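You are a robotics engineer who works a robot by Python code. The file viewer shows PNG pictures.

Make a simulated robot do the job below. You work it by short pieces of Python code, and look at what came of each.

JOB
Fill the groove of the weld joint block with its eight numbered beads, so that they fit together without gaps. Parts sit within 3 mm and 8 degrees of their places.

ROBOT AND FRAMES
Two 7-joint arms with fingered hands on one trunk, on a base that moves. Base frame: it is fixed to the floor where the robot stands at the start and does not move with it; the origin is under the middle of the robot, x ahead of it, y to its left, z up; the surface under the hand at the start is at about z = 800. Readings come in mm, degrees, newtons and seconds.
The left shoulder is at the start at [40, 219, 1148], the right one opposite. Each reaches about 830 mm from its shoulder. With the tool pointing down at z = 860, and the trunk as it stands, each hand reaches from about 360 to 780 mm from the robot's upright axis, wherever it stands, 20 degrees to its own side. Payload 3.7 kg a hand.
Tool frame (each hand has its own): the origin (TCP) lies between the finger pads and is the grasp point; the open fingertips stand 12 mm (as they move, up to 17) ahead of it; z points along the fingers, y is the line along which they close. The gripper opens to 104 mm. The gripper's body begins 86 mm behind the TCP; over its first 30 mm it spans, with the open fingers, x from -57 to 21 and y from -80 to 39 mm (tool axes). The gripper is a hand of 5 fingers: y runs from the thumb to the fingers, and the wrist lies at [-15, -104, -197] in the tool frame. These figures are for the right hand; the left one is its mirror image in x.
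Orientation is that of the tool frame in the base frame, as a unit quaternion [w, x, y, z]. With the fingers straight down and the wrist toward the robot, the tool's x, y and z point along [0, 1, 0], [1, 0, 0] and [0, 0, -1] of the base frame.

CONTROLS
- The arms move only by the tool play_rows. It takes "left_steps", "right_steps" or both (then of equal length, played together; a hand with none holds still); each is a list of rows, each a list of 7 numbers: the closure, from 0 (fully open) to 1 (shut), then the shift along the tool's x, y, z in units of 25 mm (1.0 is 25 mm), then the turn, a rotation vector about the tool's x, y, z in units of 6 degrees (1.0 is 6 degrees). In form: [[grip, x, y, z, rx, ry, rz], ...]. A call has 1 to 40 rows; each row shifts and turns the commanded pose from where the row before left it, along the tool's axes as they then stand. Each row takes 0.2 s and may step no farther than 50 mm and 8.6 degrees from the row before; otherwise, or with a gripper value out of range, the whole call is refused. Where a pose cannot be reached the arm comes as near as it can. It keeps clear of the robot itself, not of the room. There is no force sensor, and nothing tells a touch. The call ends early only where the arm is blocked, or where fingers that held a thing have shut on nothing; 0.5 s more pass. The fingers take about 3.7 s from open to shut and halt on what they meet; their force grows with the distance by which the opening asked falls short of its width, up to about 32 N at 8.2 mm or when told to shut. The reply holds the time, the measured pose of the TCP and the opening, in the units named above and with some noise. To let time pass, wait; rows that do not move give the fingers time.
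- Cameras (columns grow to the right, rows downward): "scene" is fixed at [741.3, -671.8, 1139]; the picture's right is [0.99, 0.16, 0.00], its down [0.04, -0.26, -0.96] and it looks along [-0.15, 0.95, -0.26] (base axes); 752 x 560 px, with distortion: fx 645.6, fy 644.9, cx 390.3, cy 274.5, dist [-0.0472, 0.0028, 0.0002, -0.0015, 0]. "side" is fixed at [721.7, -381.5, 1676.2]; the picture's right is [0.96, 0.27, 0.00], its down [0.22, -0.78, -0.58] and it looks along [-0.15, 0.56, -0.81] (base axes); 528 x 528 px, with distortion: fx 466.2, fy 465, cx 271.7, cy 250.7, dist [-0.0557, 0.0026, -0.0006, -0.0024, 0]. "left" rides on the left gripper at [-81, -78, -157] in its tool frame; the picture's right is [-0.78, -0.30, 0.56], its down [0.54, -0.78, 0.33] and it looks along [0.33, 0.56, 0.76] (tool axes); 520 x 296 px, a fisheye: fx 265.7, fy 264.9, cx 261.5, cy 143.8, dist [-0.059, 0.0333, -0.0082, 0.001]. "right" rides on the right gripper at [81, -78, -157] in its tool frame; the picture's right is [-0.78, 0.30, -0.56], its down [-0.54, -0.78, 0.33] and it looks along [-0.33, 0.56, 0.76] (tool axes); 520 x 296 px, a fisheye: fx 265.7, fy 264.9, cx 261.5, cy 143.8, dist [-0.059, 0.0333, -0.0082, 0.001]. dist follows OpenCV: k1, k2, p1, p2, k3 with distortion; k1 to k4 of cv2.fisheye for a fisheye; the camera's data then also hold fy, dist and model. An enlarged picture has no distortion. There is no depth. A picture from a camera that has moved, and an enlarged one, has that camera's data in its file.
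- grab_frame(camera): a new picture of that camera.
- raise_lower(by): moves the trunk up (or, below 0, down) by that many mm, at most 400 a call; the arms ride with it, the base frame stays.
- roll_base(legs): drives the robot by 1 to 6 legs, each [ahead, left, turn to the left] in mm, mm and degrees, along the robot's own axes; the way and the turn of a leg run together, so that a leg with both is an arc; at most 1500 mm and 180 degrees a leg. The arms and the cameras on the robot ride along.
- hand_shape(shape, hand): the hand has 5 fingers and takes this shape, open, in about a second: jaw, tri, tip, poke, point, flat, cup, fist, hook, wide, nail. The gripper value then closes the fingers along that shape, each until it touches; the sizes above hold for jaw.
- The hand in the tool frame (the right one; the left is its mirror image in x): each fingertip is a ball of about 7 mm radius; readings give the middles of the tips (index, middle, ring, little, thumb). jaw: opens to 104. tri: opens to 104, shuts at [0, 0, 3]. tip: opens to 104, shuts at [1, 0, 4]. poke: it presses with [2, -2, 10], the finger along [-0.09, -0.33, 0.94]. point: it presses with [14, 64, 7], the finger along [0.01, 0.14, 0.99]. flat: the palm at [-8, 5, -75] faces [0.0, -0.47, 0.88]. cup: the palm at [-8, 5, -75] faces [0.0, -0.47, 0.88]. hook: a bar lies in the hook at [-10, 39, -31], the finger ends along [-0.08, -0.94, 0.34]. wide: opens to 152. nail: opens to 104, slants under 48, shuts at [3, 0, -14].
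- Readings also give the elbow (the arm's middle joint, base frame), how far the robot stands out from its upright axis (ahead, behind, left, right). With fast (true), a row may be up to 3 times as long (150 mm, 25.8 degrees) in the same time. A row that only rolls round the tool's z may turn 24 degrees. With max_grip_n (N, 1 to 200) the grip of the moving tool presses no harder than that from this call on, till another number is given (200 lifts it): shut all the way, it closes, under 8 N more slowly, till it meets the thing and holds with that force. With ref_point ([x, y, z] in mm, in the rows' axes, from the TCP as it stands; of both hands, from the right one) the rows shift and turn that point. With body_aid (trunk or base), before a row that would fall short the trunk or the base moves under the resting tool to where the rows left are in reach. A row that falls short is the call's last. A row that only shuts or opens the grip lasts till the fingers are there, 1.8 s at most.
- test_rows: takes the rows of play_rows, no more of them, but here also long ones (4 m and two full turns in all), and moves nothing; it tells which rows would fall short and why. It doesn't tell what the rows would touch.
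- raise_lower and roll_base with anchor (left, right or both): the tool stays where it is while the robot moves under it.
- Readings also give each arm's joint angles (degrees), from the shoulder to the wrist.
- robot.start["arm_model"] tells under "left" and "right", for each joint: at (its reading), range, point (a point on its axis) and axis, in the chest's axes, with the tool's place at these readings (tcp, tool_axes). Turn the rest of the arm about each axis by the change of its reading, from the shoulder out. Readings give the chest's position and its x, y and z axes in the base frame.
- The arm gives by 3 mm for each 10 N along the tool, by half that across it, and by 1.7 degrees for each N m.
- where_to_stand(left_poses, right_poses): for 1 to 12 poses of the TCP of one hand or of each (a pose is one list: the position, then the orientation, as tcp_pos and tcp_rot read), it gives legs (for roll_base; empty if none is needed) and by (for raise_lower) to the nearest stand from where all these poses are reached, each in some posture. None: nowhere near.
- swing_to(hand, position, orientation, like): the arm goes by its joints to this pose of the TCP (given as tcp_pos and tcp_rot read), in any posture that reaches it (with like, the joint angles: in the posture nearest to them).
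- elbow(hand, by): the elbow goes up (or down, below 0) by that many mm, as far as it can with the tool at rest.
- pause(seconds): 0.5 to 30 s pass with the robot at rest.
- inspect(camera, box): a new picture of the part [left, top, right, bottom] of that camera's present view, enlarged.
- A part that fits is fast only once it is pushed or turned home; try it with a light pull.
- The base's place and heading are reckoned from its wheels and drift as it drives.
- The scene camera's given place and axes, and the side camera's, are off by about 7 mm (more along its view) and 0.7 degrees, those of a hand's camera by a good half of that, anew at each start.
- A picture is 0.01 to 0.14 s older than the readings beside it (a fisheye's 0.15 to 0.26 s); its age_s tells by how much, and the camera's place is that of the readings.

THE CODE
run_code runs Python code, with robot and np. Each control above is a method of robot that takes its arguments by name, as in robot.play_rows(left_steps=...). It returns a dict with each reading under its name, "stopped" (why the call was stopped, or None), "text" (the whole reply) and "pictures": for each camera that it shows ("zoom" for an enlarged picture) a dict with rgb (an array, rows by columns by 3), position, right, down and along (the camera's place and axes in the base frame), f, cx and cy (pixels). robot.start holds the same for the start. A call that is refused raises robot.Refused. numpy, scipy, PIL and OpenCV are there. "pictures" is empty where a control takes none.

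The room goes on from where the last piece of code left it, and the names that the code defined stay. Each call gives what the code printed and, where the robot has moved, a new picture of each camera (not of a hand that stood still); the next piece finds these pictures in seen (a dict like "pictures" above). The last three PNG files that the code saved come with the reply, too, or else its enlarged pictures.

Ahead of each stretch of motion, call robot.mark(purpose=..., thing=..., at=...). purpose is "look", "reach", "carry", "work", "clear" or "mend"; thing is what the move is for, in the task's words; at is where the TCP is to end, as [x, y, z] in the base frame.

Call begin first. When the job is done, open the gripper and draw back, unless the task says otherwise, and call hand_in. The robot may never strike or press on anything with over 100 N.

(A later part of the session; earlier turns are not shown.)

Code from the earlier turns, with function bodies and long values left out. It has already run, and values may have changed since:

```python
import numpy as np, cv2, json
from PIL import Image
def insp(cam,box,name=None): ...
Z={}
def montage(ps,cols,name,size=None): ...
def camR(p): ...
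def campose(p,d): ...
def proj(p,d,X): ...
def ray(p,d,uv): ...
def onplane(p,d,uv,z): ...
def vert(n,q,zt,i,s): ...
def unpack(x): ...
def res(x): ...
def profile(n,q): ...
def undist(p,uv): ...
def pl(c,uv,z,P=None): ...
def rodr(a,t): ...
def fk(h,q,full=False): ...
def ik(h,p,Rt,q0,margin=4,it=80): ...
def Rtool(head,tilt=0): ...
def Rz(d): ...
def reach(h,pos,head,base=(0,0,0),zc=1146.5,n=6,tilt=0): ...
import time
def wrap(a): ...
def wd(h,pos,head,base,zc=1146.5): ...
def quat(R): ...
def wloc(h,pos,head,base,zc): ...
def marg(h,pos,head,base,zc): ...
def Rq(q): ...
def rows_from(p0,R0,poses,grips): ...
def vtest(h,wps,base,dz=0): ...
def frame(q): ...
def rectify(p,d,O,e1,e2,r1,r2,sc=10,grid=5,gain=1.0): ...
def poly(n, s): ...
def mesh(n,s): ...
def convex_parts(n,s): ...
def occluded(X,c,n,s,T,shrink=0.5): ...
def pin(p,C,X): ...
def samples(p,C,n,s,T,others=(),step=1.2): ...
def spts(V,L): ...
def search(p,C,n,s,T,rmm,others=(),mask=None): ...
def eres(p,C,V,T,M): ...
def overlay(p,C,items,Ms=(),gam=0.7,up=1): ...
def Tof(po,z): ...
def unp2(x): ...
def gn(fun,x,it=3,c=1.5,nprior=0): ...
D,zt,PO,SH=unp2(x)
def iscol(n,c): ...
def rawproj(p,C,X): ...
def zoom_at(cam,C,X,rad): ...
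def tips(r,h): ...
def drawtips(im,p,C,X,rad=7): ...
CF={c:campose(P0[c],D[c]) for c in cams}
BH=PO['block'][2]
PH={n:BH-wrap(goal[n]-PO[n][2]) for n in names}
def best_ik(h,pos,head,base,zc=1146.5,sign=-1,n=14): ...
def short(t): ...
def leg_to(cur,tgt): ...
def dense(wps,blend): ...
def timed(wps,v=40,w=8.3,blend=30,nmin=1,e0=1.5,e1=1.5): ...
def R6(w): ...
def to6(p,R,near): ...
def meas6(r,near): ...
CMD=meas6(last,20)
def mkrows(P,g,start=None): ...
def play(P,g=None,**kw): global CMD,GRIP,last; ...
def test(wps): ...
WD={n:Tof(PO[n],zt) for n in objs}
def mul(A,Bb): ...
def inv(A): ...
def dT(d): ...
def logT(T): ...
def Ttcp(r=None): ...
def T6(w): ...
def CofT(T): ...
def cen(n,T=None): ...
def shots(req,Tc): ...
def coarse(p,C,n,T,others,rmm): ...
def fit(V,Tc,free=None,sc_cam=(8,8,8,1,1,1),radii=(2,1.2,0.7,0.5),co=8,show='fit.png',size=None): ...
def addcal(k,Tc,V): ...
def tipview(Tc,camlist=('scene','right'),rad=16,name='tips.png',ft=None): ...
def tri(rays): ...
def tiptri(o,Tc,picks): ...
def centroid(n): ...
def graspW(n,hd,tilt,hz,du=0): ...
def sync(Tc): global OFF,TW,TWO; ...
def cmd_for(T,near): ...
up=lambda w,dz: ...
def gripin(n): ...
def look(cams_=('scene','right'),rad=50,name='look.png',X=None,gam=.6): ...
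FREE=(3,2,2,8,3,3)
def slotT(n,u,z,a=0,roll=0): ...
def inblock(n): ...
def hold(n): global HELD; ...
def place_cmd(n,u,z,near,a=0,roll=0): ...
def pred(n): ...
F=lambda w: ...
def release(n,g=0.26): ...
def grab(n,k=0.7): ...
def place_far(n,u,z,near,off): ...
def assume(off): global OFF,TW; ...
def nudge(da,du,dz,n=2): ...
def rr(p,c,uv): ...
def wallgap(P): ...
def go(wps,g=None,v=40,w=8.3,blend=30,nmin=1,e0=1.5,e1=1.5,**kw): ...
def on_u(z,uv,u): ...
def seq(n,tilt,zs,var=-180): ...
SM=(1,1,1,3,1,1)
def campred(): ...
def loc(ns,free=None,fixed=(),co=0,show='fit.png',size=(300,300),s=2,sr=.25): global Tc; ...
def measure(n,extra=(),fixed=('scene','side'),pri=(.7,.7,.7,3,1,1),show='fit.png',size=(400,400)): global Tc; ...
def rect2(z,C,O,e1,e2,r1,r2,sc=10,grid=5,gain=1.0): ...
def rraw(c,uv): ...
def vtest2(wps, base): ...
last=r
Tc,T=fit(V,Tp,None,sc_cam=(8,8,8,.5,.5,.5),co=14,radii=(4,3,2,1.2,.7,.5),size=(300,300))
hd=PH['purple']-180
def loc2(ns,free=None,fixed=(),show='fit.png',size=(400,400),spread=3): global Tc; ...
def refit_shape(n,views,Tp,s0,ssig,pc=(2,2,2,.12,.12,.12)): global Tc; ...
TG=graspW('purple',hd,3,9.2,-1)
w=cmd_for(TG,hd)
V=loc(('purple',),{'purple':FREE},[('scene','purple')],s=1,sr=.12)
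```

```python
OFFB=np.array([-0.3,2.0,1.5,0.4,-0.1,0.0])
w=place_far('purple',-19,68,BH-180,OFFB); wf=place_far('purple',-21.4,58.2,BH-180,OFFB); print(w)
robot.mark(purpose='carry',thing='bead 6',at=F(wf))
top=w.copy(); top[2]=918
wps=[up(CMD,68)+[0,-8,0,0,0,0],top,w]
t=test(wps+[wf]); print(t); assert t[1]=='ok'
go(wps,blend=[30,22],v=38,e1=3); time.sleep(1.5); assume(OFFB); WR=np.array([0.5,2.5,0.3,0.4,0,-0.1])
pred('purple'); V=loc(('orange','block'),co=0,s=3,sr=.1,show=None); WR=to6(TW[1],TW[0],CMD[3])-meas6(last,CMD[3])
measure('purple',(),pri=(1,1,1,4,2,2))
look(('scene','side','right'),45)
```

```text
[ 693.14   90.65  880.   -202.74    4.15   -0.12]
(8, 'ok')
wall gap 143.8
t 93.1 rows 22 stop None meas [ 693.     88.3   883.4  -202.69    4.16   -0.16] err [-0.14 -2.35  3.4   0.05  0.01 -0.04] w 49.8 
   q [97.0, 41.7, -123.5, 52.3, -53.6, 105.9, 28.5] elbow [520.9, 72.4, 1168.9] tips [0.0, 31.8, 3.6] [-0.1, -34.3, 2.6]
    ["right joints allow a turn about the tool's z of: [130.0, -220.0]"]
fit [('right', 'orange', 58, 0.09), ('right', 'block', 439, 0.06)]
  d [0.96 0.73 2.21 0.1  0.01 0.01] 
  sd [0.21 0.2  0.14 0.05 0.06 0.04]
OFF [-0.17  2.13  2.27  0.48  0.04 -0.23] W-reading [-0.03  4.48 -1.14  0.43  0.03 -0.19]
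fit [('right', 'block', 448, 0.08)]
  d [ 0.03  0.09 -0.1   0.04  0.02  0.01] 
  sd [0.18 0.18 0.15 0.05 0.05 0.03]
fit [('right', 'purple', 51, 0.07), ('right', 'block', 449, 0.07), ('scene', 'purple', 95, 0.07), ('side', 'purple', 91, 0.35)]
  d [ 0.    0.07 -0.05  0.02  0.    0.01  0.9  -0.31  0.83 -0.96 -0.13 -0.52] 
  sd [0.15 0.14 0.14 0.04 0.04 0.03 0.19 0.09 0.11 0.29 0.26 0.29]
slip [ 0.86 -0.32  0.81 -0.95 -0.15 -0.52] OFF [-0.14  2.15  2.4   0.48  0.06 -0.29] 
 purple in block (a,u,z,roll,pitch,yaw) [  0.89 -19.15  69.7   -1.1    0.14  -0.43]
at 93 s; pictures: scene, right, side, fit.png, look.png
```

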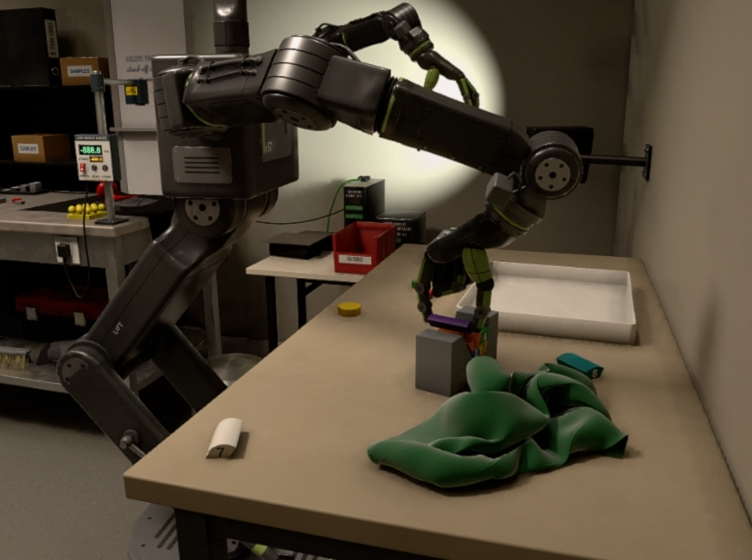

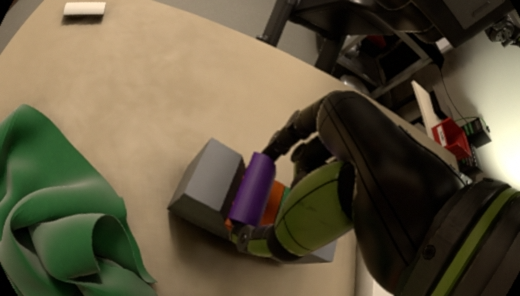

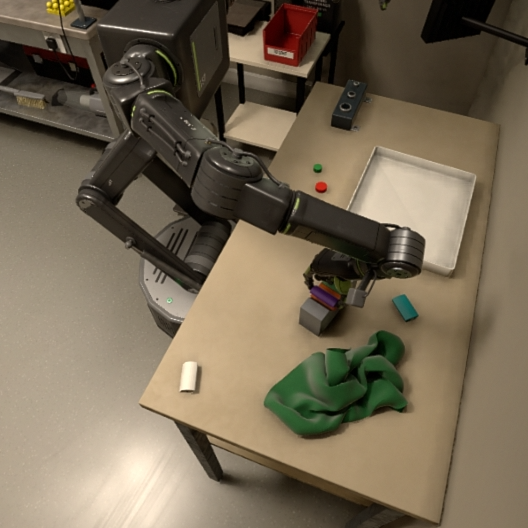

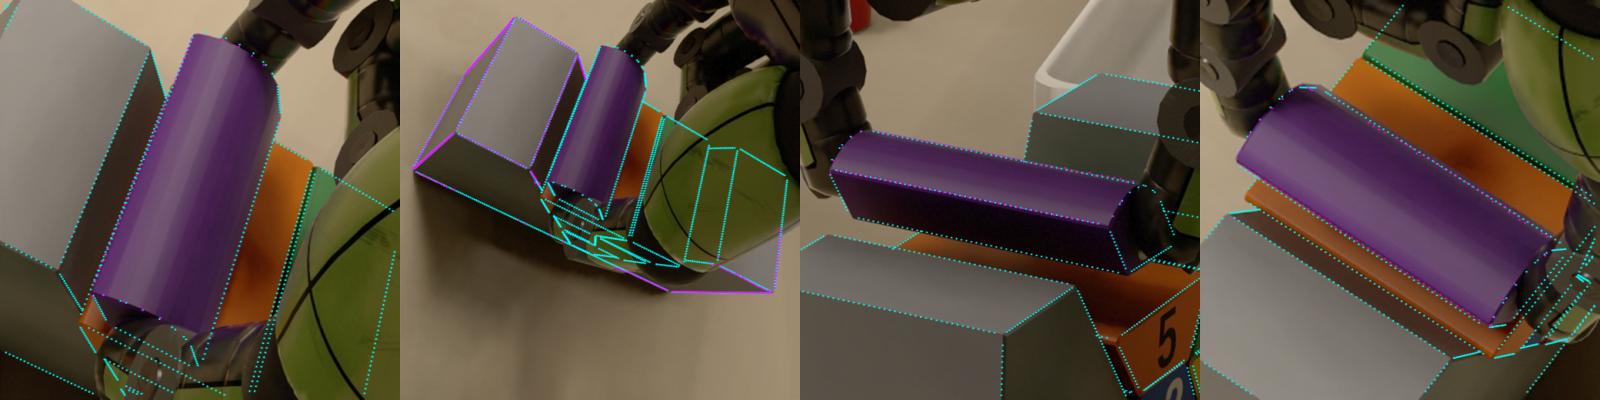

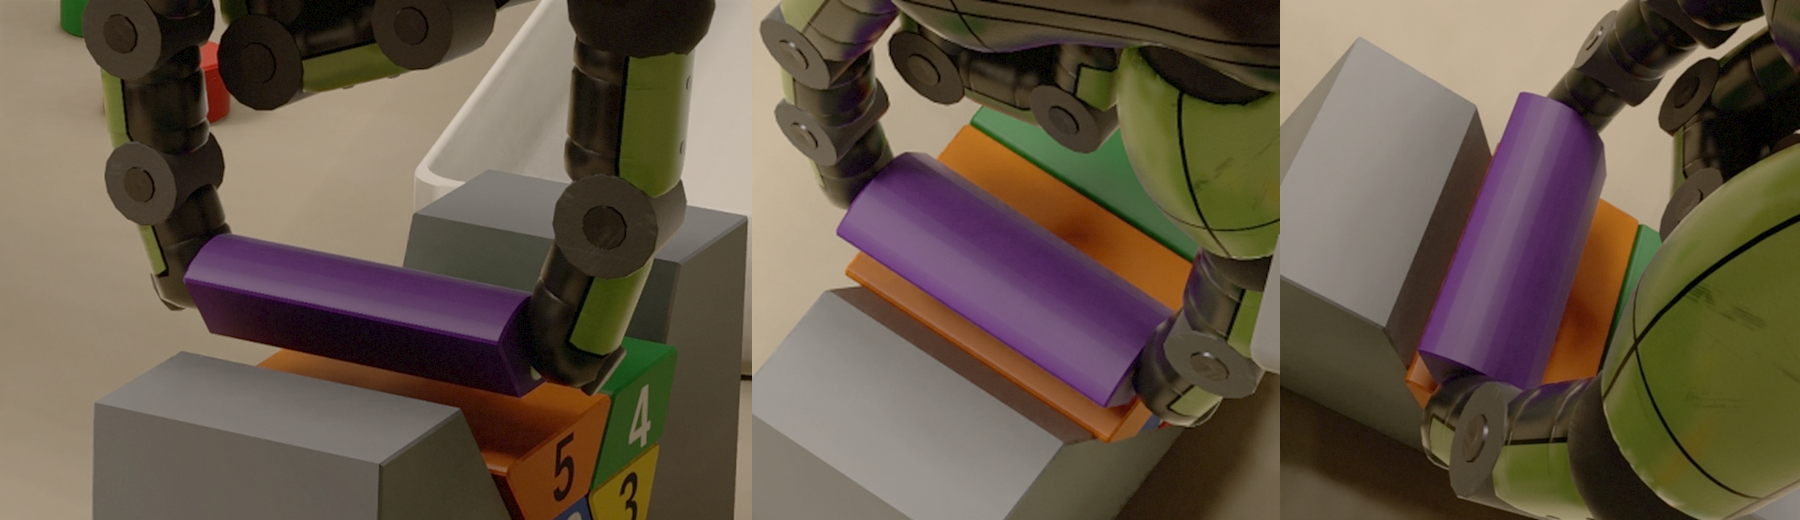

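```python
def refine(n,show=None,pri=(2,2,2,5,2,2)):
    global Tc
    V=shots([('right',n),('right','block'),('scene',n),('side',n)],Tc)
    Tc,T=fit(V,Tc,{n:pri},sc_cam=(.7,.7,.7,.05,.05,.05),co=0,radii=(2.5,2,1.5,1,.6),show=show); sync(Tc); WD[n]=T[n]; hold(n); print(n,'in block',inblock(n))
refine('purple')
go([place_cmd('purple',-21.2,58.8,BH-180,a=0)],v=4.5); time.sleep(1.5)
measure('purple',(),show=None); refine('purple','fit.png')
```

```text
fit [('right', 'purple', 53, 0.11), ('right', 'block', 474, 0.08), ('scene', 'purple', 95, 0.11), ('side', 'purple', 87, 0.26)]
  d [ 0.02  0.05 -0.04  0.02  0.01  0.01  0.14  0.06 -0.1  -0.19 -0.11 -0.13] 
  sd [0.14 0.14 0.14 0.04 0.04 0.03 0.18 0.09 0.11 0.29 0.26 0.28]
purple in block [  1.03 -19.09  69.6   -1.29   0.03  -0.57]
wall gap 144.1
t 94.2 rows 4 stop None meas [ 690.9    86.7   872.3  -202.03    3.3    -0.43] err [-0.4  -2.14  3.2   0.13  0.44 -0.35] w 49.8 
   q [95.8, 42.1, -123.2, 52.3, -53.8, 104.9, 27.1] elbow [519.4, 66.3, 1161.7] tips [0.0, 31.8, 3.6] [-0.1, -34.3, 2.6]
    ["right joints allow a turn about the tool's z of: [130.0, -220.0]"]
fit [('right', 'block', 410, 0.06)]
  d [ 1.93 -0.51 -1.38 -0.05  0.05  0.05] 
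  sd [0.19 0.17 0.13 0.05 0.05 0.03]
fit [('right', 'purple', 54, 0.18), ('right', 'block', 411, 0.06), ('scene', 'purple', 87, 0.02), ('side', 'purple', 58, 0.23)]
  d [-0.06 -0.03  0.01 -0.01  0.01  0.   -0.2   0.52 -0.71  1.51 -0.16 -0.13] 
  sd [0.15 0.14 0.13 0.04 0.04 0.03 0.17 0.15 0.13 0.46 0.25 0.29]
slip [-0.21  0.53 -0.69  1.5  -0.16 -0.11] OFF [-0.08  3.36  4.31  0.47  0.44 -0.53] 
 purple in block (a,u,z,roll,pitch,yaw) [ -0.68 -19.62  59.94   1.12   0.06  -0.12]
fit [('right', 'purple', 76, 0.16), ('right', 'block', 429, 0.06), ('scene', 'purple', 59, 0.03), ('side', 'purple', 87, 0.23)]
  d [-0.03 -0.    0.02 -0.01  0.   -0.   -0.52 -0.87 -1.41 -4.24  0.29  0.79] 
  sd [0.15 0.13 0.12 0.04 0.04 0.03 0.18 0.09 0.14 0.3  0.3  0.28]
purple in block [ -1.2  -20.46  58.51  -3.12   0.34   0.67]
at 94 s; pictures: scene, right, side, fit.png
```

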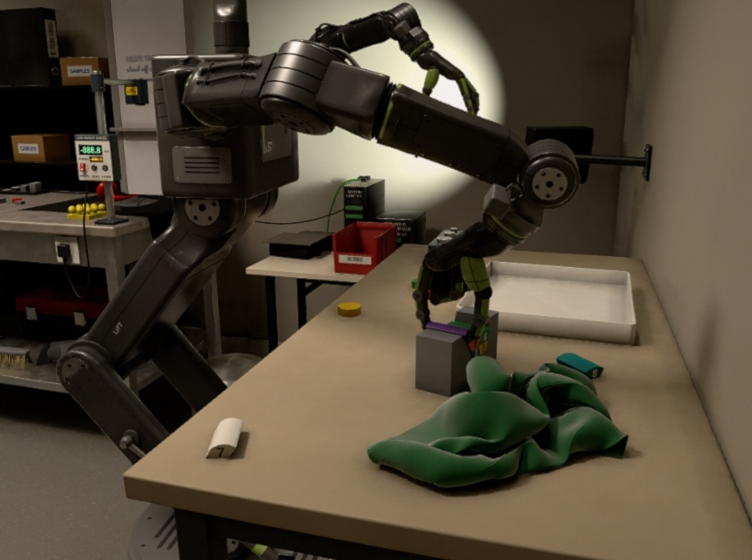

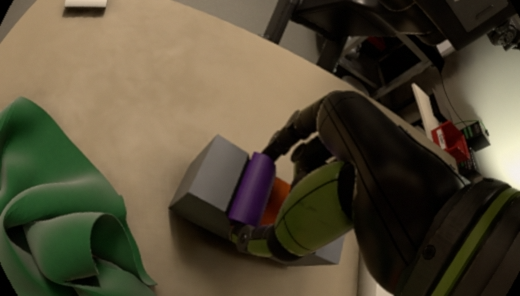

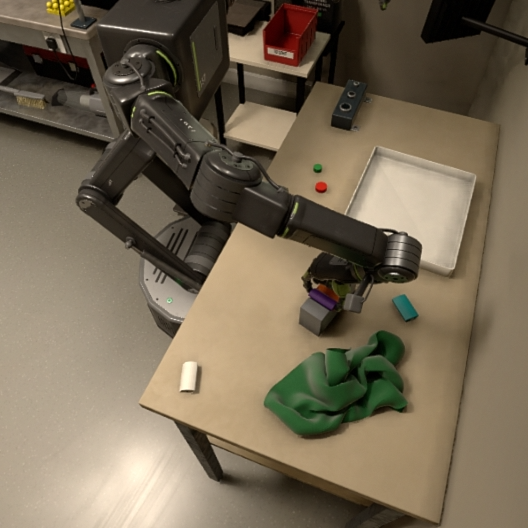

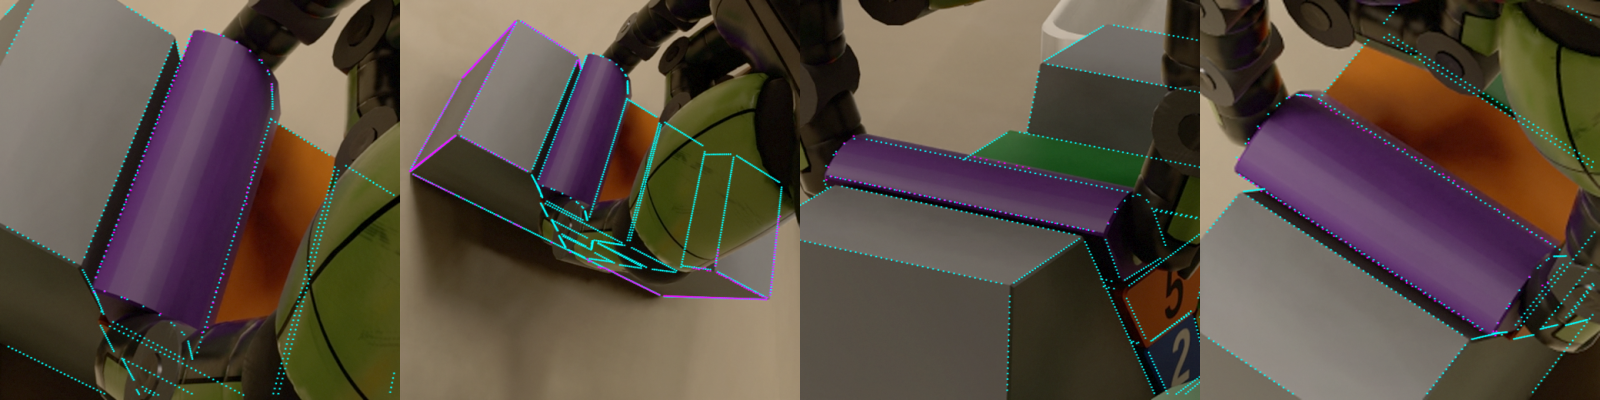

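```python
_isc=iscol
def iscol(n,c):
    if n=='purple':
        c=c.astype(np.float32); return (c[...,2]>c[...,1]*0.98)&(c[...,0]>c[...,1]*1.12)&(c.max(-1)>12)
    return _isc(n,c)
WD['purple']=slotT('purple',-19.8,60.2,-0.6,0)
refine('purple','fit.png',(1.5,1.5,1.5,1.5,.7,.7))
```

```text
fit [('right', 'purple', 103, 0.14), ('right', 'block', 445, 0.07), ('scene', 'purple', 98, 0.06), ('side', 'purple', 113, 0.14)]
  d [-0.09 -0.03  0.08 -0.01  0.01 -0.01  0.01  0.02 -0.19  1.04 -0.    0.01] 
  sd [0.15 0.13 0.12 0.04 0.04 0.03 0.12 0.07 0.09 0.21 0.22 0.22]
purple in block [ -0.59 -19.78  60.01   1.04  -0.     0.01]
at 94 s; pictures: fit.png
```

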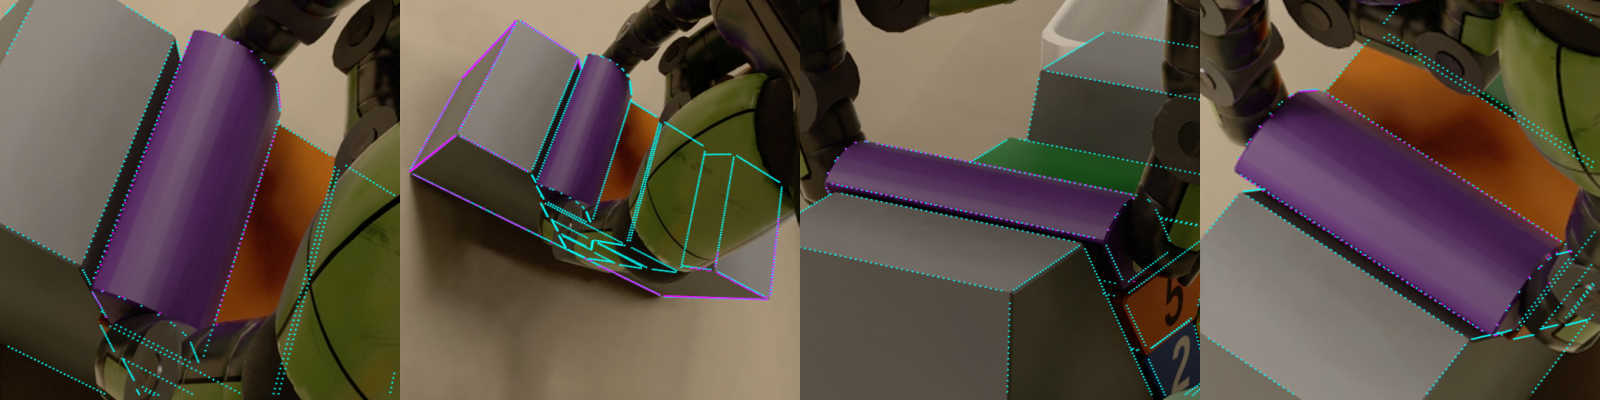

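```python
nudge(0.3,-2.0,-1.7); time.sleep(1.2)
measure('purple',(),pri=(.7,.7,.7,2,.7,.7))
```

```text
t 94.8 rows 2 stop None meas [ 690.1    85.4   870.6  -202.12    3.27   -0.27] err [-0.72 -1.47  3.2   0.04  0.42 -0.18] w 49.8 
   q [95.5, 42.2, -123.2, 52.1, -53.9, 104.7, 26.8] elbow [516.8, 64.7, 1160.0] tips [0.0, 31.8, 3.6] [-1.3, -34.1, 3.3]
    ["right joints allow a turn about the tool's z of: [130.0, -220.0]"]
fit [('right', 'block', 413, 0.07)]
  d [ 2.11  0.54 -0.82  0.03  0.05 -0.01] 
  sd [0.19 0.17 0.13 0.05 0.05 0.03]
fit [('right', 'purple', 101, 0.08), ('right', 'block', 413, 0.07), ('scene', 'purple', 56, 0.04), ('side', 'purple', 113, 0.07)]
  d [-0.09  0.02 -0.    0.    0.01 -0.    0.09  0.3   0.45 -0.01 -0.17  0.28] 
  sd [0.15 0.14 0.12 0.04 0.04 0.03 0.13 0.08 0.1  0.22 0.26 0.22]
slip [ 0.07  0.32  0.47 -0.02 -0.18  0.28] OFF [ 0.06  4.63  3.66  0.48  0.4  -0.43] 
 purple in block (a,u,z,roll,pitch,yaw) [ -0.56 -20.21  58.24   1.04  -0.27   0.3 ]
at 95 s; pictures: scene, side, fit.png
```

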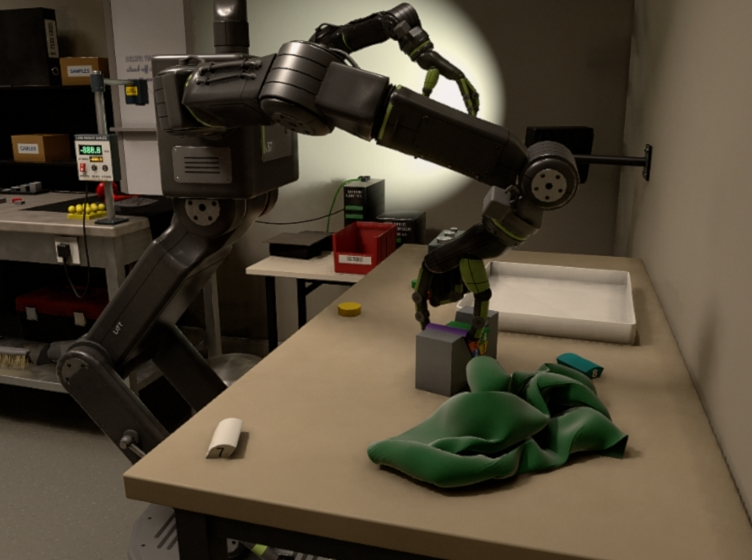

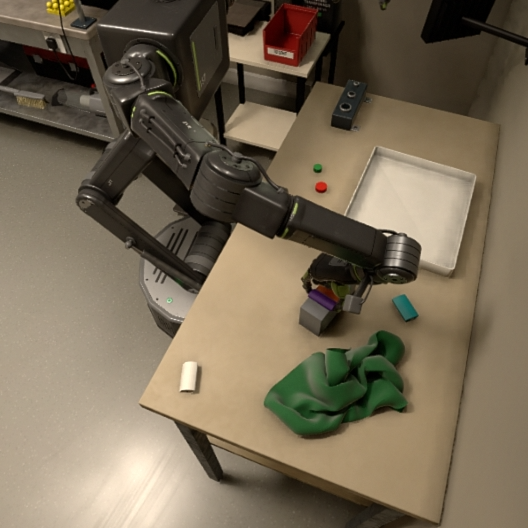

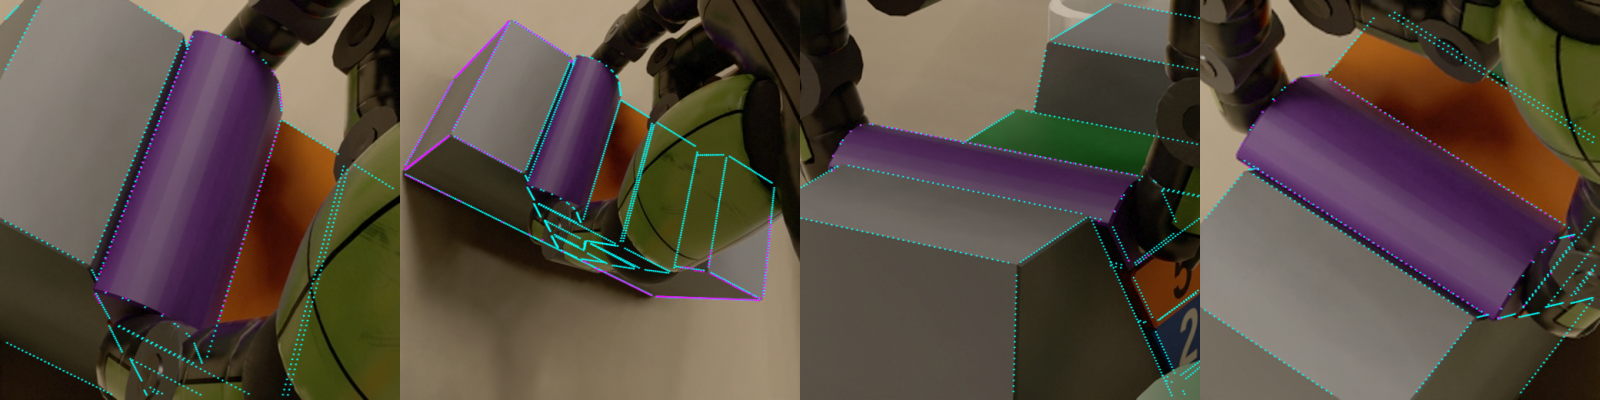

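```python
hold('purple'); nudge(0.2,-1.4,0.2); time.sleep(1.2)
measure('purple',(),pri=(.7,.7,.7,2,.7,.7),size=(330,330))
hd=PH['white']-180
for tl in (-4,0,4): print(tl,test([up(CMD,50)]+seq('white',tl,868)))
```

```text
t 95.5 rows 2 stop None meas [ 689.8    85.3   869.9  -202.12    3.27   -0.27] err [-0.67 -0.2   2.3   0.04  0.42 -0.18] w 49.8 
   q [95.5, 42.3, -123.2, 52.1, -53.9, 104.8, 26.7] elbow [516.8, 64.7, 1160.0] tips [-0.7, 32.3, 4.4] [-1.3, -34.1, 3.3]
    ["right joints allow a turn about the tool's z of: [130.0, -220.0]"]
fit [('right', 'block', 430, 0.07)]
  d [ 1.79  0.17 -1.58  0.02  0.05  0.01] 
  sd [0.18 0.17 0.13 0.04 0.05 0.03]
fit [('right', 'purple', 111, 0.05), ('right', 'block', 431, 0.07), ('scene', 'purple', 54, 0.03), ('side', 'purple', 113, 0.04)]
  d [-0.03  0.04 -0.03  0.01  0.01  0.    0.01  0.52  0.17 -0.13  0.03 -0.19] 
  sd [0.15 0.13 0.12 0.04 0.04 0.03 0.13 0.07 0.1  0.21 0.26 0.21]
slip [-0.02  0.54  0.16 -0.13  0.02 -0.18] OFF [ 0.12  5.21  3.35  0.46  0.42 -0.43] 
 purple in block (a,u,z,roll,pitch,yaw) [ -0.54 -20.52  58.3    0.89  -0.25   0.09]
-4 (15, 'ok')
0 (15, 'ok')
4 (15, 'ok')
at 95 s; pictures: scene, side, fit.png
```

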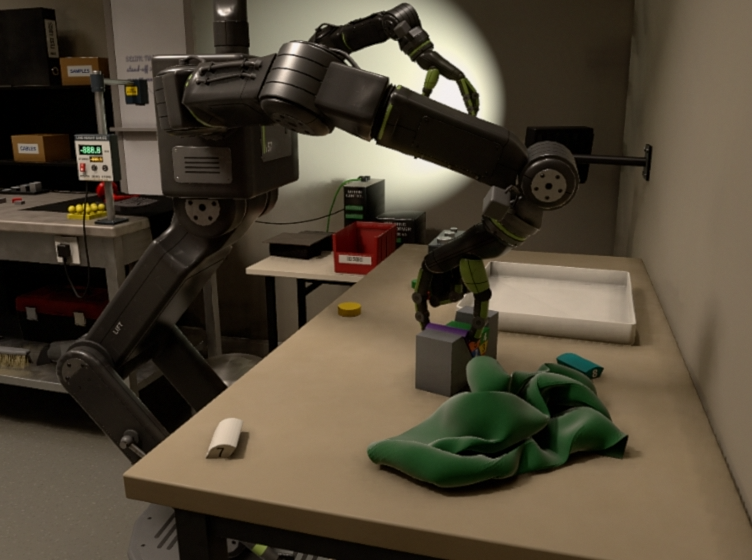

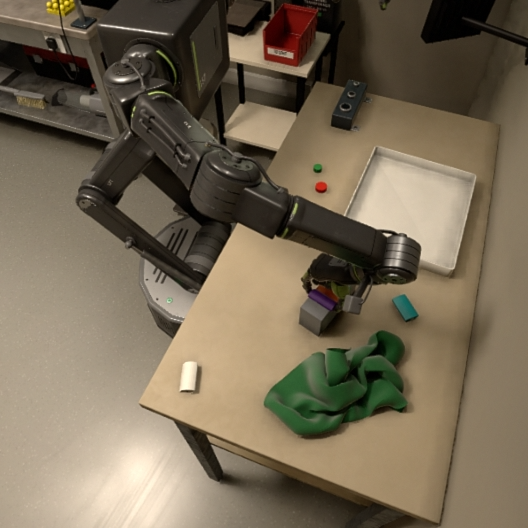

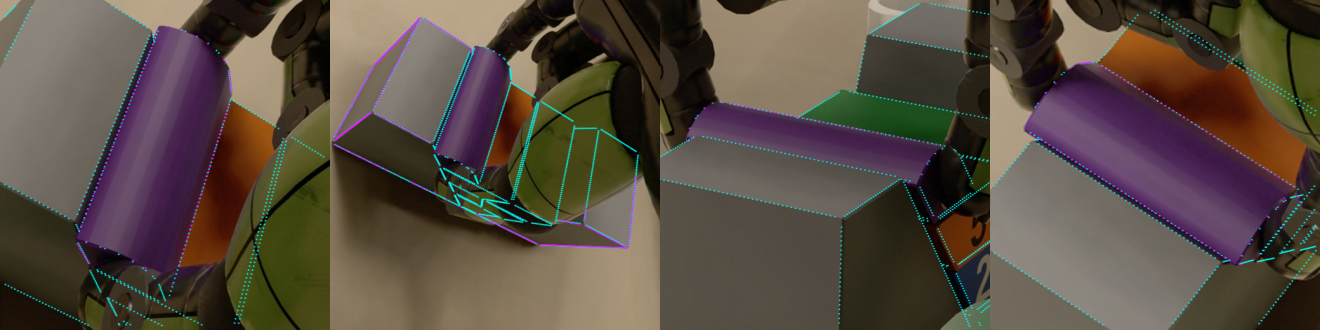

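```python
release('bead 6',0.28)
TG=graspW('white',hd,0,9,-0.7); OFFW=np.array([1.5,2.0,2.5,0.45,0,0]); w=to6(TG[1],TG[0],hd)-OFFW
robot.mark(purpose='reach',thing='bead 7',at=F(w))
top=CMD.copy(); top[2]=920
go([top,up(w,85),up(w,32)],blend=[20,35],e1=2.5); time.sleep(1.5); WR=np.array([1.8,2.8,0,0.45,0,0])
_isc2=iscol
V=shots([('right','white')],campred()); 
z=V[0][2]; Image.fromarray(overlay(z,CofT(campred()),[('white',SH['white'],WD['white'])])).save('fit.png'); print(z['rgb'][260,260],z['rgb'][260,215],z['rgb'][260,305],z['rgb'][30,30],z['rgb'][260,420],z['rgb'][260,100])
V2=shots([(c,n) for c in('scene','side') for n in('block','purple')],Tc)
_,T=fit(V2,Tc,{'block':(1,1,.01,.01,.01,1),'purple':SM},co=0,show=None)
for n in('block','purple'): WD[n]=T[n]
print(inblock('purple'))
```

```text
t 96.8 rows 1 stop None meas [ 688.8    83.3   870.6  -202.13    3.24   -0.52] err [-1.67 -2.2   3.    0.04  0.38 -0.44] w 77.8 
   q [95.4, 42.4, -123.3, 52.0, -54.0, 104.7, 26.6] elbow [519.1, 67.2, 1159.9] tips [0.1, 45.3, 3.9] [0.2, -45.5, 2.7]
    ["right joints allow a turn about the tool's z of: [130.0, -220.0]"]
wall gap 147.3
t 101.1 rows 19 stop None meas [ 472.7  -113.1   848.1   -76.22   -0.21    0.14] err [-1.5  -0.21  4.78 -0.32 -0.21  0.14] w 77.8 
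   q [107.7, 118.5, -120.7, 119.5, -142.3, 77.3, -92.8] elbow [144.0, -15.2, 1099.0] tips [0.1, 45.3, 3.9] [0.2, -45.5, 2.7]
    ["right joints allow a turn about the tool's z of: [290.0, -50.0]"]
[177 160 138] [161 145 125] [176 160 136] [78 63 43] [131 111  84] [59 46 31]
fit [('scene', 'block', 504, 0.03), ('scene', 'purple', 92, 0.08), ('side', 'block', 502, 0.08), ('side', 'purple', 138, 0.04)]
  d [ 0.    0.    0.    0.    0.    0.    0.01 -0.02 -0.    0.   -0.    0.01 -0.21 -0.16 -0.02 -0.43  0.14 -0.36] 
  sd [8.   8.   8.   1.   1.   1.   0.03 0.04 0.01 0.01 0.01 0.02 0.11 0.09 0.1  0.27 0.28 0.26]
[ -0.76 -20.66  58.28   0.46  -0.1   -0.28]
at 101 s; pictures: scene, right, side, fit.png
```

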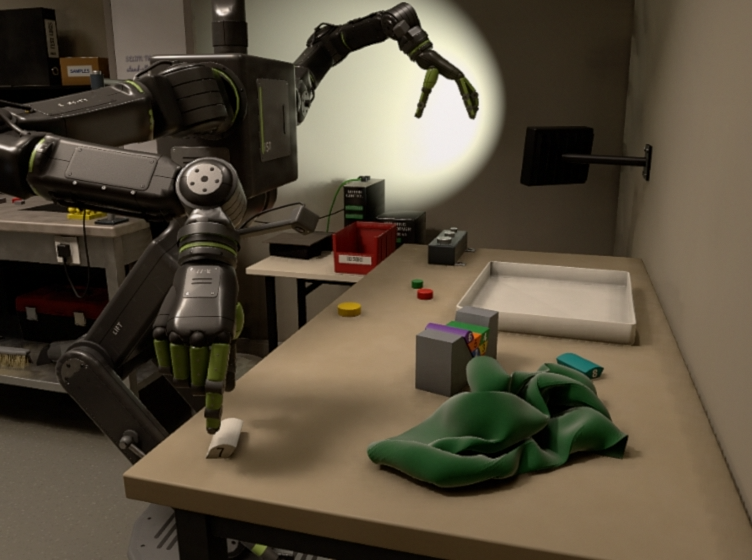

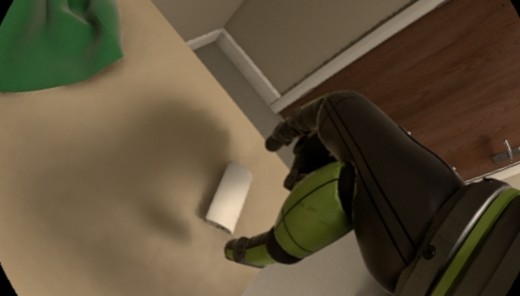

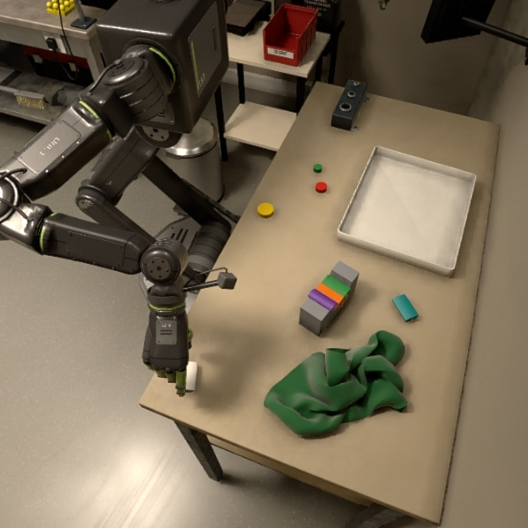

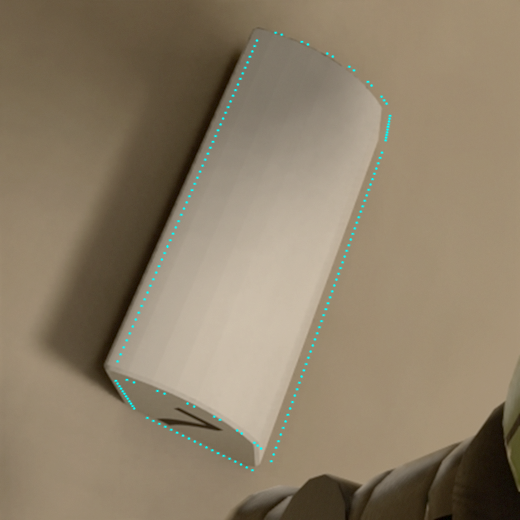

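```python
def iscol(n,c):
    if n=='white':
        c=c.astype(np.float32); return (c[...,2]>c[...,0]*0.70)&(c[...,1]>c[...,0]*0.8)&(c[...,1]<c[...,0]*1.05)&(c.max(-1)>60)
    return _isc2(n,c)
V=loc(('white',),s=1.5,sr=.12,show=None); gripin('white'); WR=to6(TW[1],TW[0],CMD[3])-meas6(last,CMD[3])
TG=graspW('white',hd,0,9.3,-0.7); w=cmd_for(TG,hd); w[:2]=CMD[:2]+0.7*(w-CMD)[:2]; print(w); assert 807<w[2]<813
go([up(w,15),w],v=12,blend=6); time.sleep(1.5)
V=loc(('white',),s=1.2,sr=.12); gripin('white'); look()
```

```text
fit [('right', 'white', 94, 0.04)]
  d [ 0.88  1.37 -0.07 -0.02  0.01 -0.02] 
  sd [0.48 0.49 0.87 0.11 0.11 0.11]
OFF [-1.31  3.09  4.86  0.13 -0.23  0.16] W-reading [ 0.18  3.31  0.09  0.45 -0.02  0.02]
pinch point in white [ 1.77 -3.16 43.36] centroid [-4.93  7.56] y axis [-1.    0.01 -0.  ]
[ 476.16 -113.66  809.26  -75.57    0.23   -0.16]
wall gap 431.5
t 103.3 rows 5 stop None meas [ 474.6  -113.7   813.    -75.64   -0.21    0.14] err [-1.56 -0.04  3.74 -0.06 -0.45  0.3 ] w 77.8 
   q [104.7, 115.3, -126.7, 116.5, -145.6, 70.8, -86.2] elbow [158.2, -22.5, 1107.5] tips [0.1, 45.3, 3.9] [0.2, -45.5, 2.7]
    ["right joints allow a turn about the tool's z of: [290.0, -50.0]"]
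fit [('right', 'white', 43, 0.03)]
  d [-0.07  0.88 -0.4  -0.03  0.   -0.  ] 
  sd [0.4  0.47 0.99 0.11 0.11 0.11]
OFF [-1.96  4.16  3.79  0.37 -0.48  0.34] W-reading [-0.4   4.2   0.04  0.44 -0.03  0.04]
pinch point in white [ 1.73 -4.51  8.22] centroid [-4.93  7.56] y axis [-1. -0. -0.]
at 103 s; pictures: scene, right, side, fit.png, look.png
```

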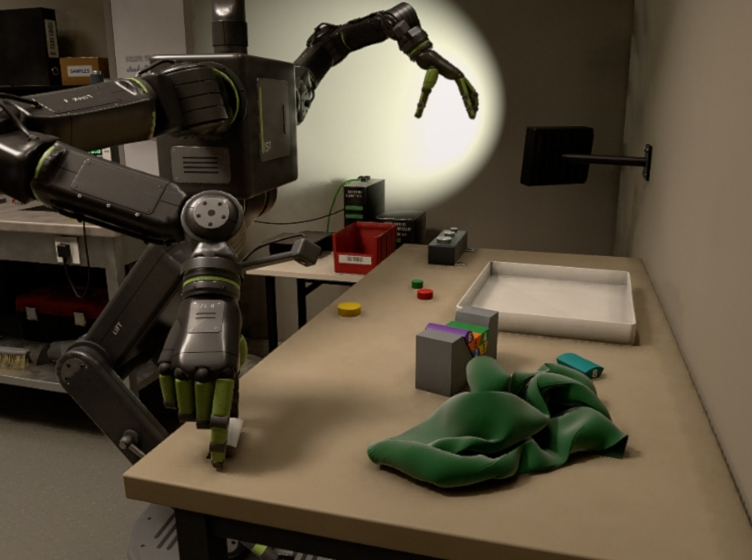

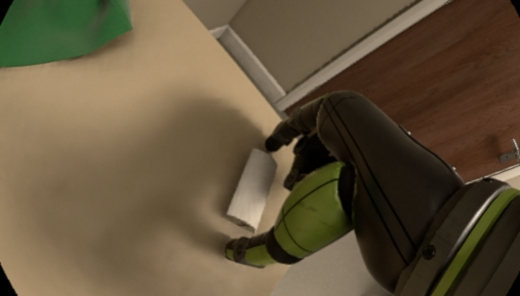

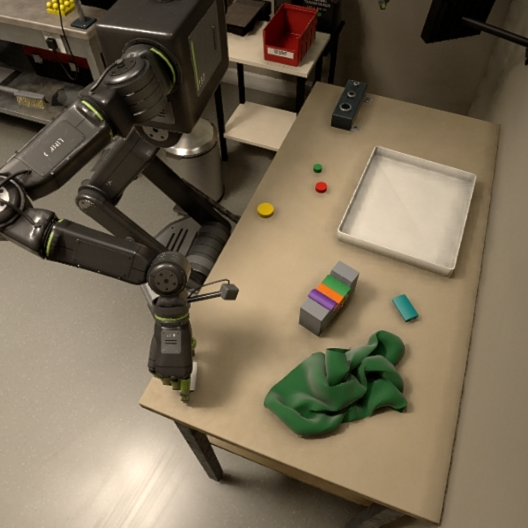

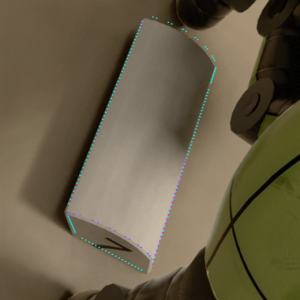

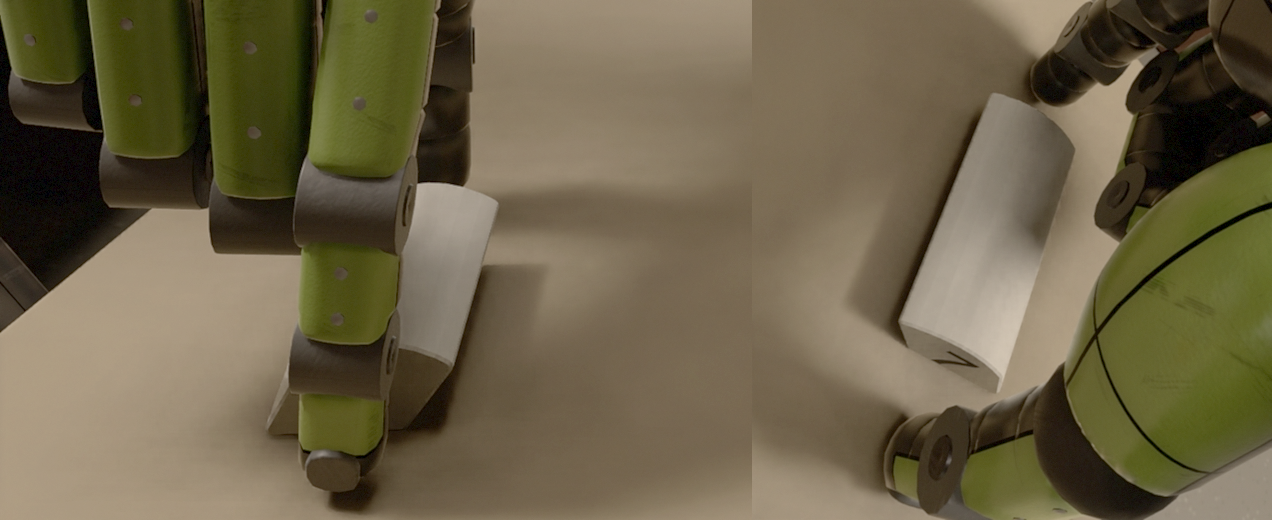

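```python
WR=to6(TW[1],TW[0],CMD[3])-meas6(last,CMD[3])
play([CMD],1.0,max_grip_n=8); time.sleep(1)
V=loc(('white',),{'white':(2,1,1,2,1,1)},[('scene','white')],s=.7,sr=.1,show=None); gripin('white'); hold('white')
assert 48<last['right_width']<54
OFFB=np.array([-0.3,3.0,2.5,0.45,0.1,-0.3])
w=place_far('white',4,68,BH-180,OFFB); wf=place_far('white',1,58.2,BH-180,OFFB); print(w)
robot.mark(purpose='carry',thing='bead 7',at=F(wf))
top=w.copy(); top[2]=920
wps=[up(CMD,80),top,w]
t=test(wps+[wf]); print(t); assert t[1]=='ok'
go(wps,blend=[35,22],v=38,e1=3); time.sleep(1.5); assume(OFFB); WR=np.array([0.3,4.8,0,0.43,0,-0.2])
pred('white'); V=loc(('purple','block'),co=0,s=3,sr=.1,show=None); WR=to6(TW[1],TW[0],CMD[3])-meas6(last,CMD[3])
measure('white',(),pri=(1.5,1.5,1.5,3,2,2))
```

```text
t 105.2 rows 1 stop None meas [ 474.6  -113.8   813.    -75.64   -0.21    0.14] err [-1.56 -0.14  3.74 -0.06 -0.45  0.3 ] w 50.0 
   q [104.7, 115.3, -126.7, 116.5, -145.6, 70.8, -86.2] elbow [158.2, -22.5, 1107.5] tips [-0.2, 30.9, 3.8] [0.0, -35.0, 3.1]
    ["right joints allow a turn about the tool's z of: [290.0, -50.0]"]
fit [('right', 'white', 43, 0.05), ('scene', 'white', 35, 0.03)]
  d [-0.68 -0.46 -0.1   0.03 -0.04  0.01  2.15 -0.28  0.39 -0.84 -0.09  0.08] 
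  sd [0.39 0.61 0.66 0.1  0.09 0.1  0.66 0.21 0.48 0.57 0.84 0.48]
OFF [-1.01  4.17  3.58  0.39 -0.44  0.34] W-reading [ 0.56  4.3  -0.16  0.45  0.01  0.04]
pinch point in white [-0.65 -5.27  7.55] centroid [-4.93  7.56] y axis [-1. -0. -0.]
[ 700.72  111.2   877.87 -202.61   -1.14    0.4 ]
(8, 'ok')
wall gap 145.2
t 110.2 rows 20 stop None meas [ 700.8   110.    881.2  -202.34   -1.14    0.35] err [ 0.08 -1.2   3.33  0.28 -0.   -0.04] w 49.8 
   q [92.0, 43.5, -111.1, 53.3, -57.9, 106.8, 29.8] elbow [515.3, 61.8, 1147.6] tips [-0.2, 30.9, 3.8] [0.0, -35.0, 3.1]
    ["right joints allow a turn about the tool's z of: [130.0, -220.0]"]
fit [('right', 'purple', 98, 0.05), ('right', 'block', 197, 0.05)]
  d [-0.45  1.8   1.57  0.06 -0.06  0.09] 
  sd [0.22 0.25 0.25 0.07 0.07 0.06]
OFF [ 1.23  4.21  1.19  0.69  0.12 -0.29] W-reading [ 1.15  5.41 -2.13  0.42  0.12 -0.25]
fit [('right', 'block', 205, 0.06)]
  d [-0.04  0.31  0.48  0.08 -0.03  0.01] 
  sd [0.22 0.22 0.26 0.06 0.06 0.05]
fit [('right', 'white', 12, 0.02), ('right', 'block', 196, 0.04), ('scene', 'white', 0, None), ('side', 'white', 34, 0.03)]
  d [ 0.08  0.05 -0.23  0.    0.    0.02  0.46  0.58 -0.15 -0.18 -0.27 -0.19] 
  sd [0.18 0.16 0.23 0.04 0.04 0.04 0.53 0.67 1.01 1.2  1.47 0.9 ]
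slip [ 0.33  0.59 -0.34 -0.17 -0.28 -0.17] OFF [ 1.17  4.32  0.9   0.73  0.18 -0.35] 
 white in block (a,u,z,roll,pitch,yaw) [ 1.15  6.35 66.04 -0.25 -0.23  0.1 ]
at 110 s; pictures: scene, right, side, fit.png
```

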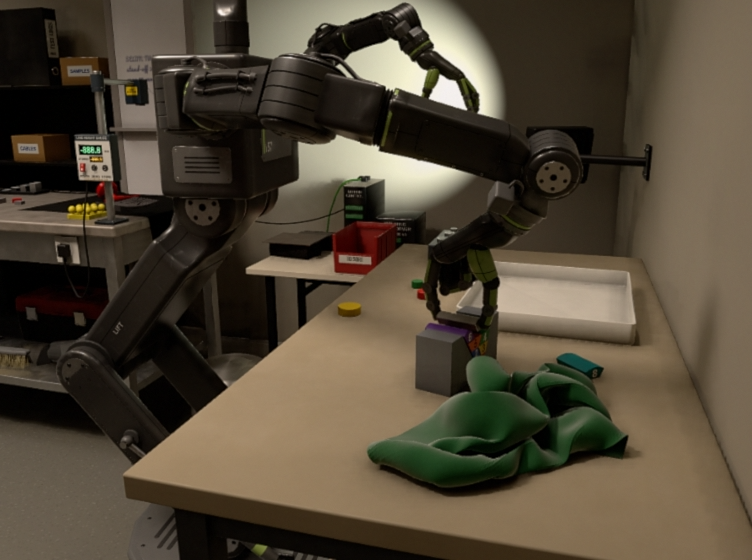

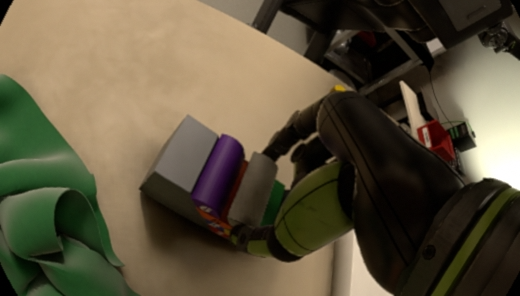

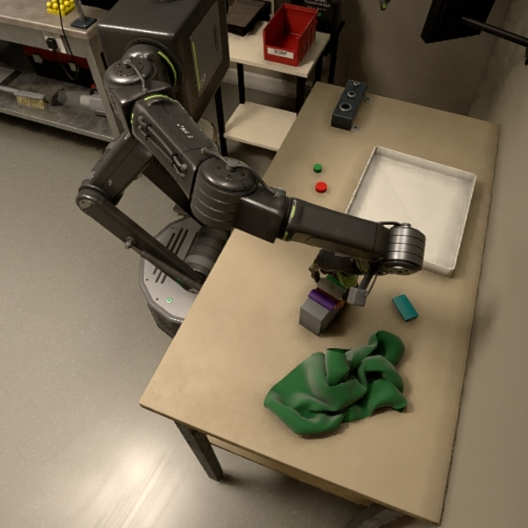

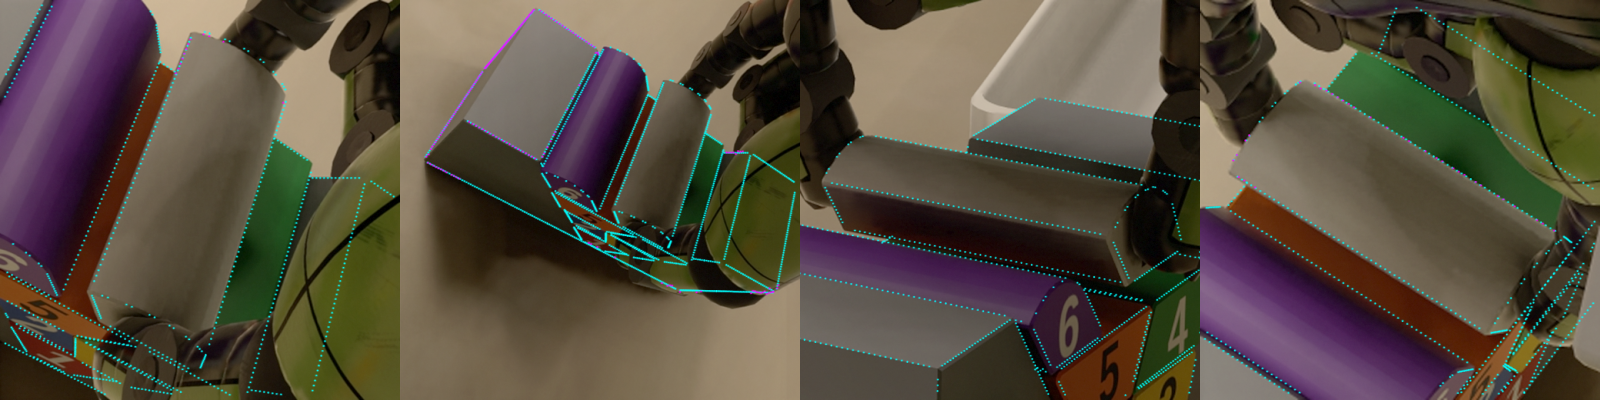

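```python
def iscol(n,c):
    if n=='white':
        c=c.astype(np.float32); return (c[...,2]>c[...,0]*0.42)&(c[...,1]>c[...,0]*0.7)&(c[...,1]<c[...,0]*1.08)&(c[...,2]<c[...,1]*1.02)&(c.max(-1)>18)
    return _isc2(n,c)
def refine(n,show=None,pri=(1.5,1.5,1.5,2,1,1),radii=(1.5,1.2,1,.6),size=None):
    global Tc
    V=shots([('right',n),('right','block'),('scene',n),('side',n)],Tc)
    Tc,T=fit(V,Tc,{n:pri},sc_cam=(.7,.7,.7,.05,.05,.05),co=0,radii=radii,show=show,size=size); sync(Tc); WD[n]=T[n]; hold(n); print(n,'in block',inblock(n))
refine('white')
b_=inblock('white'); assert abs(b_[1]-6.3)<1.5 and abs(b_[2]-66)<1.5
go([place_cmd('white',0.3,59.2,BH-180,a=-0.3)],v=4); time.sleep(1.5)
measure('white',('purple',),pri=(.7,.7,.7,2,.7,.7))
```

```text
fit [('right', 'white', 120, 0.13), ('right', 'block', 182, 0.04), ('scene', 'white', 114, 0.09), ('side', 'white', 126, 0.12)]
  d [-0.02  0.03  0.07  0.02 -0.    0.01  0.18 -0.42  0.22  0.62 -0.05 -0.24] 
  sd [0.16 0.16 0.18 0.04 0.04 0.04 0.11 0.11 0.09 0.28 0.22 0.21]
white in block [ 1.33  5.94 66.27  0.37 -0.28 -0.13]
wall gap 145.4
t 111.3 rows 4 stop None meas [ 696.5   106.5   873.3  -202.33   -0.7    -0.22] err [-0.62 -0.17  2.45  0.15  0.08 -0.33] w 49.8 
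   q [91.2, 43.9, -111.4, 53.2, -58.1, 106.6, 29.2] elbow [514.0, 63.2, 1148.6] tips [-0.2, 30.9, 3.8] [0.0, -35.0, 3.1]
    ["right joints allow a turn about the tool's z of: [130.0, -220.0]"]
fit [('right', 'block', 277, 0.06), ('right', 'purple', 77, 0.05)]
  d [ 0.25 -1.39 -2.18 -0.01  0.03 -0.01] 
  sd [0.18 0.18 0.15 0.05 0.05 0.04]
fit [('right', 'white', 120, 0.06), ('right', 'block', 281, 0.07), ('right', 'purple', 75, 0.05), ('scene', 'white', 88, 0.16), ('side', 'white', 129, 0.16)]
  d [-0.08 -0.03  0.11 -0.01  0.01  0.   -0.16  0.35 -1.23 -0.41  0.08  0.21] 
  sd [0.14 0.14 0.14 0.04 0.04 0.04 0.12 0.1  0.11 0.32 0.25 0.21]
slip [-0.13  0.36 -1.12 -0.42  0.09  0.22] OFF [ 0.13  4.12  2.52  0.54  0.16 -0.57] 
 white in block (a,u,z,roll,pitch,yaw) [-1.33  0.1  59.77 -0.39  0.29  0.04]
at 111 s; pictures: scene, right, side, fit.png
```

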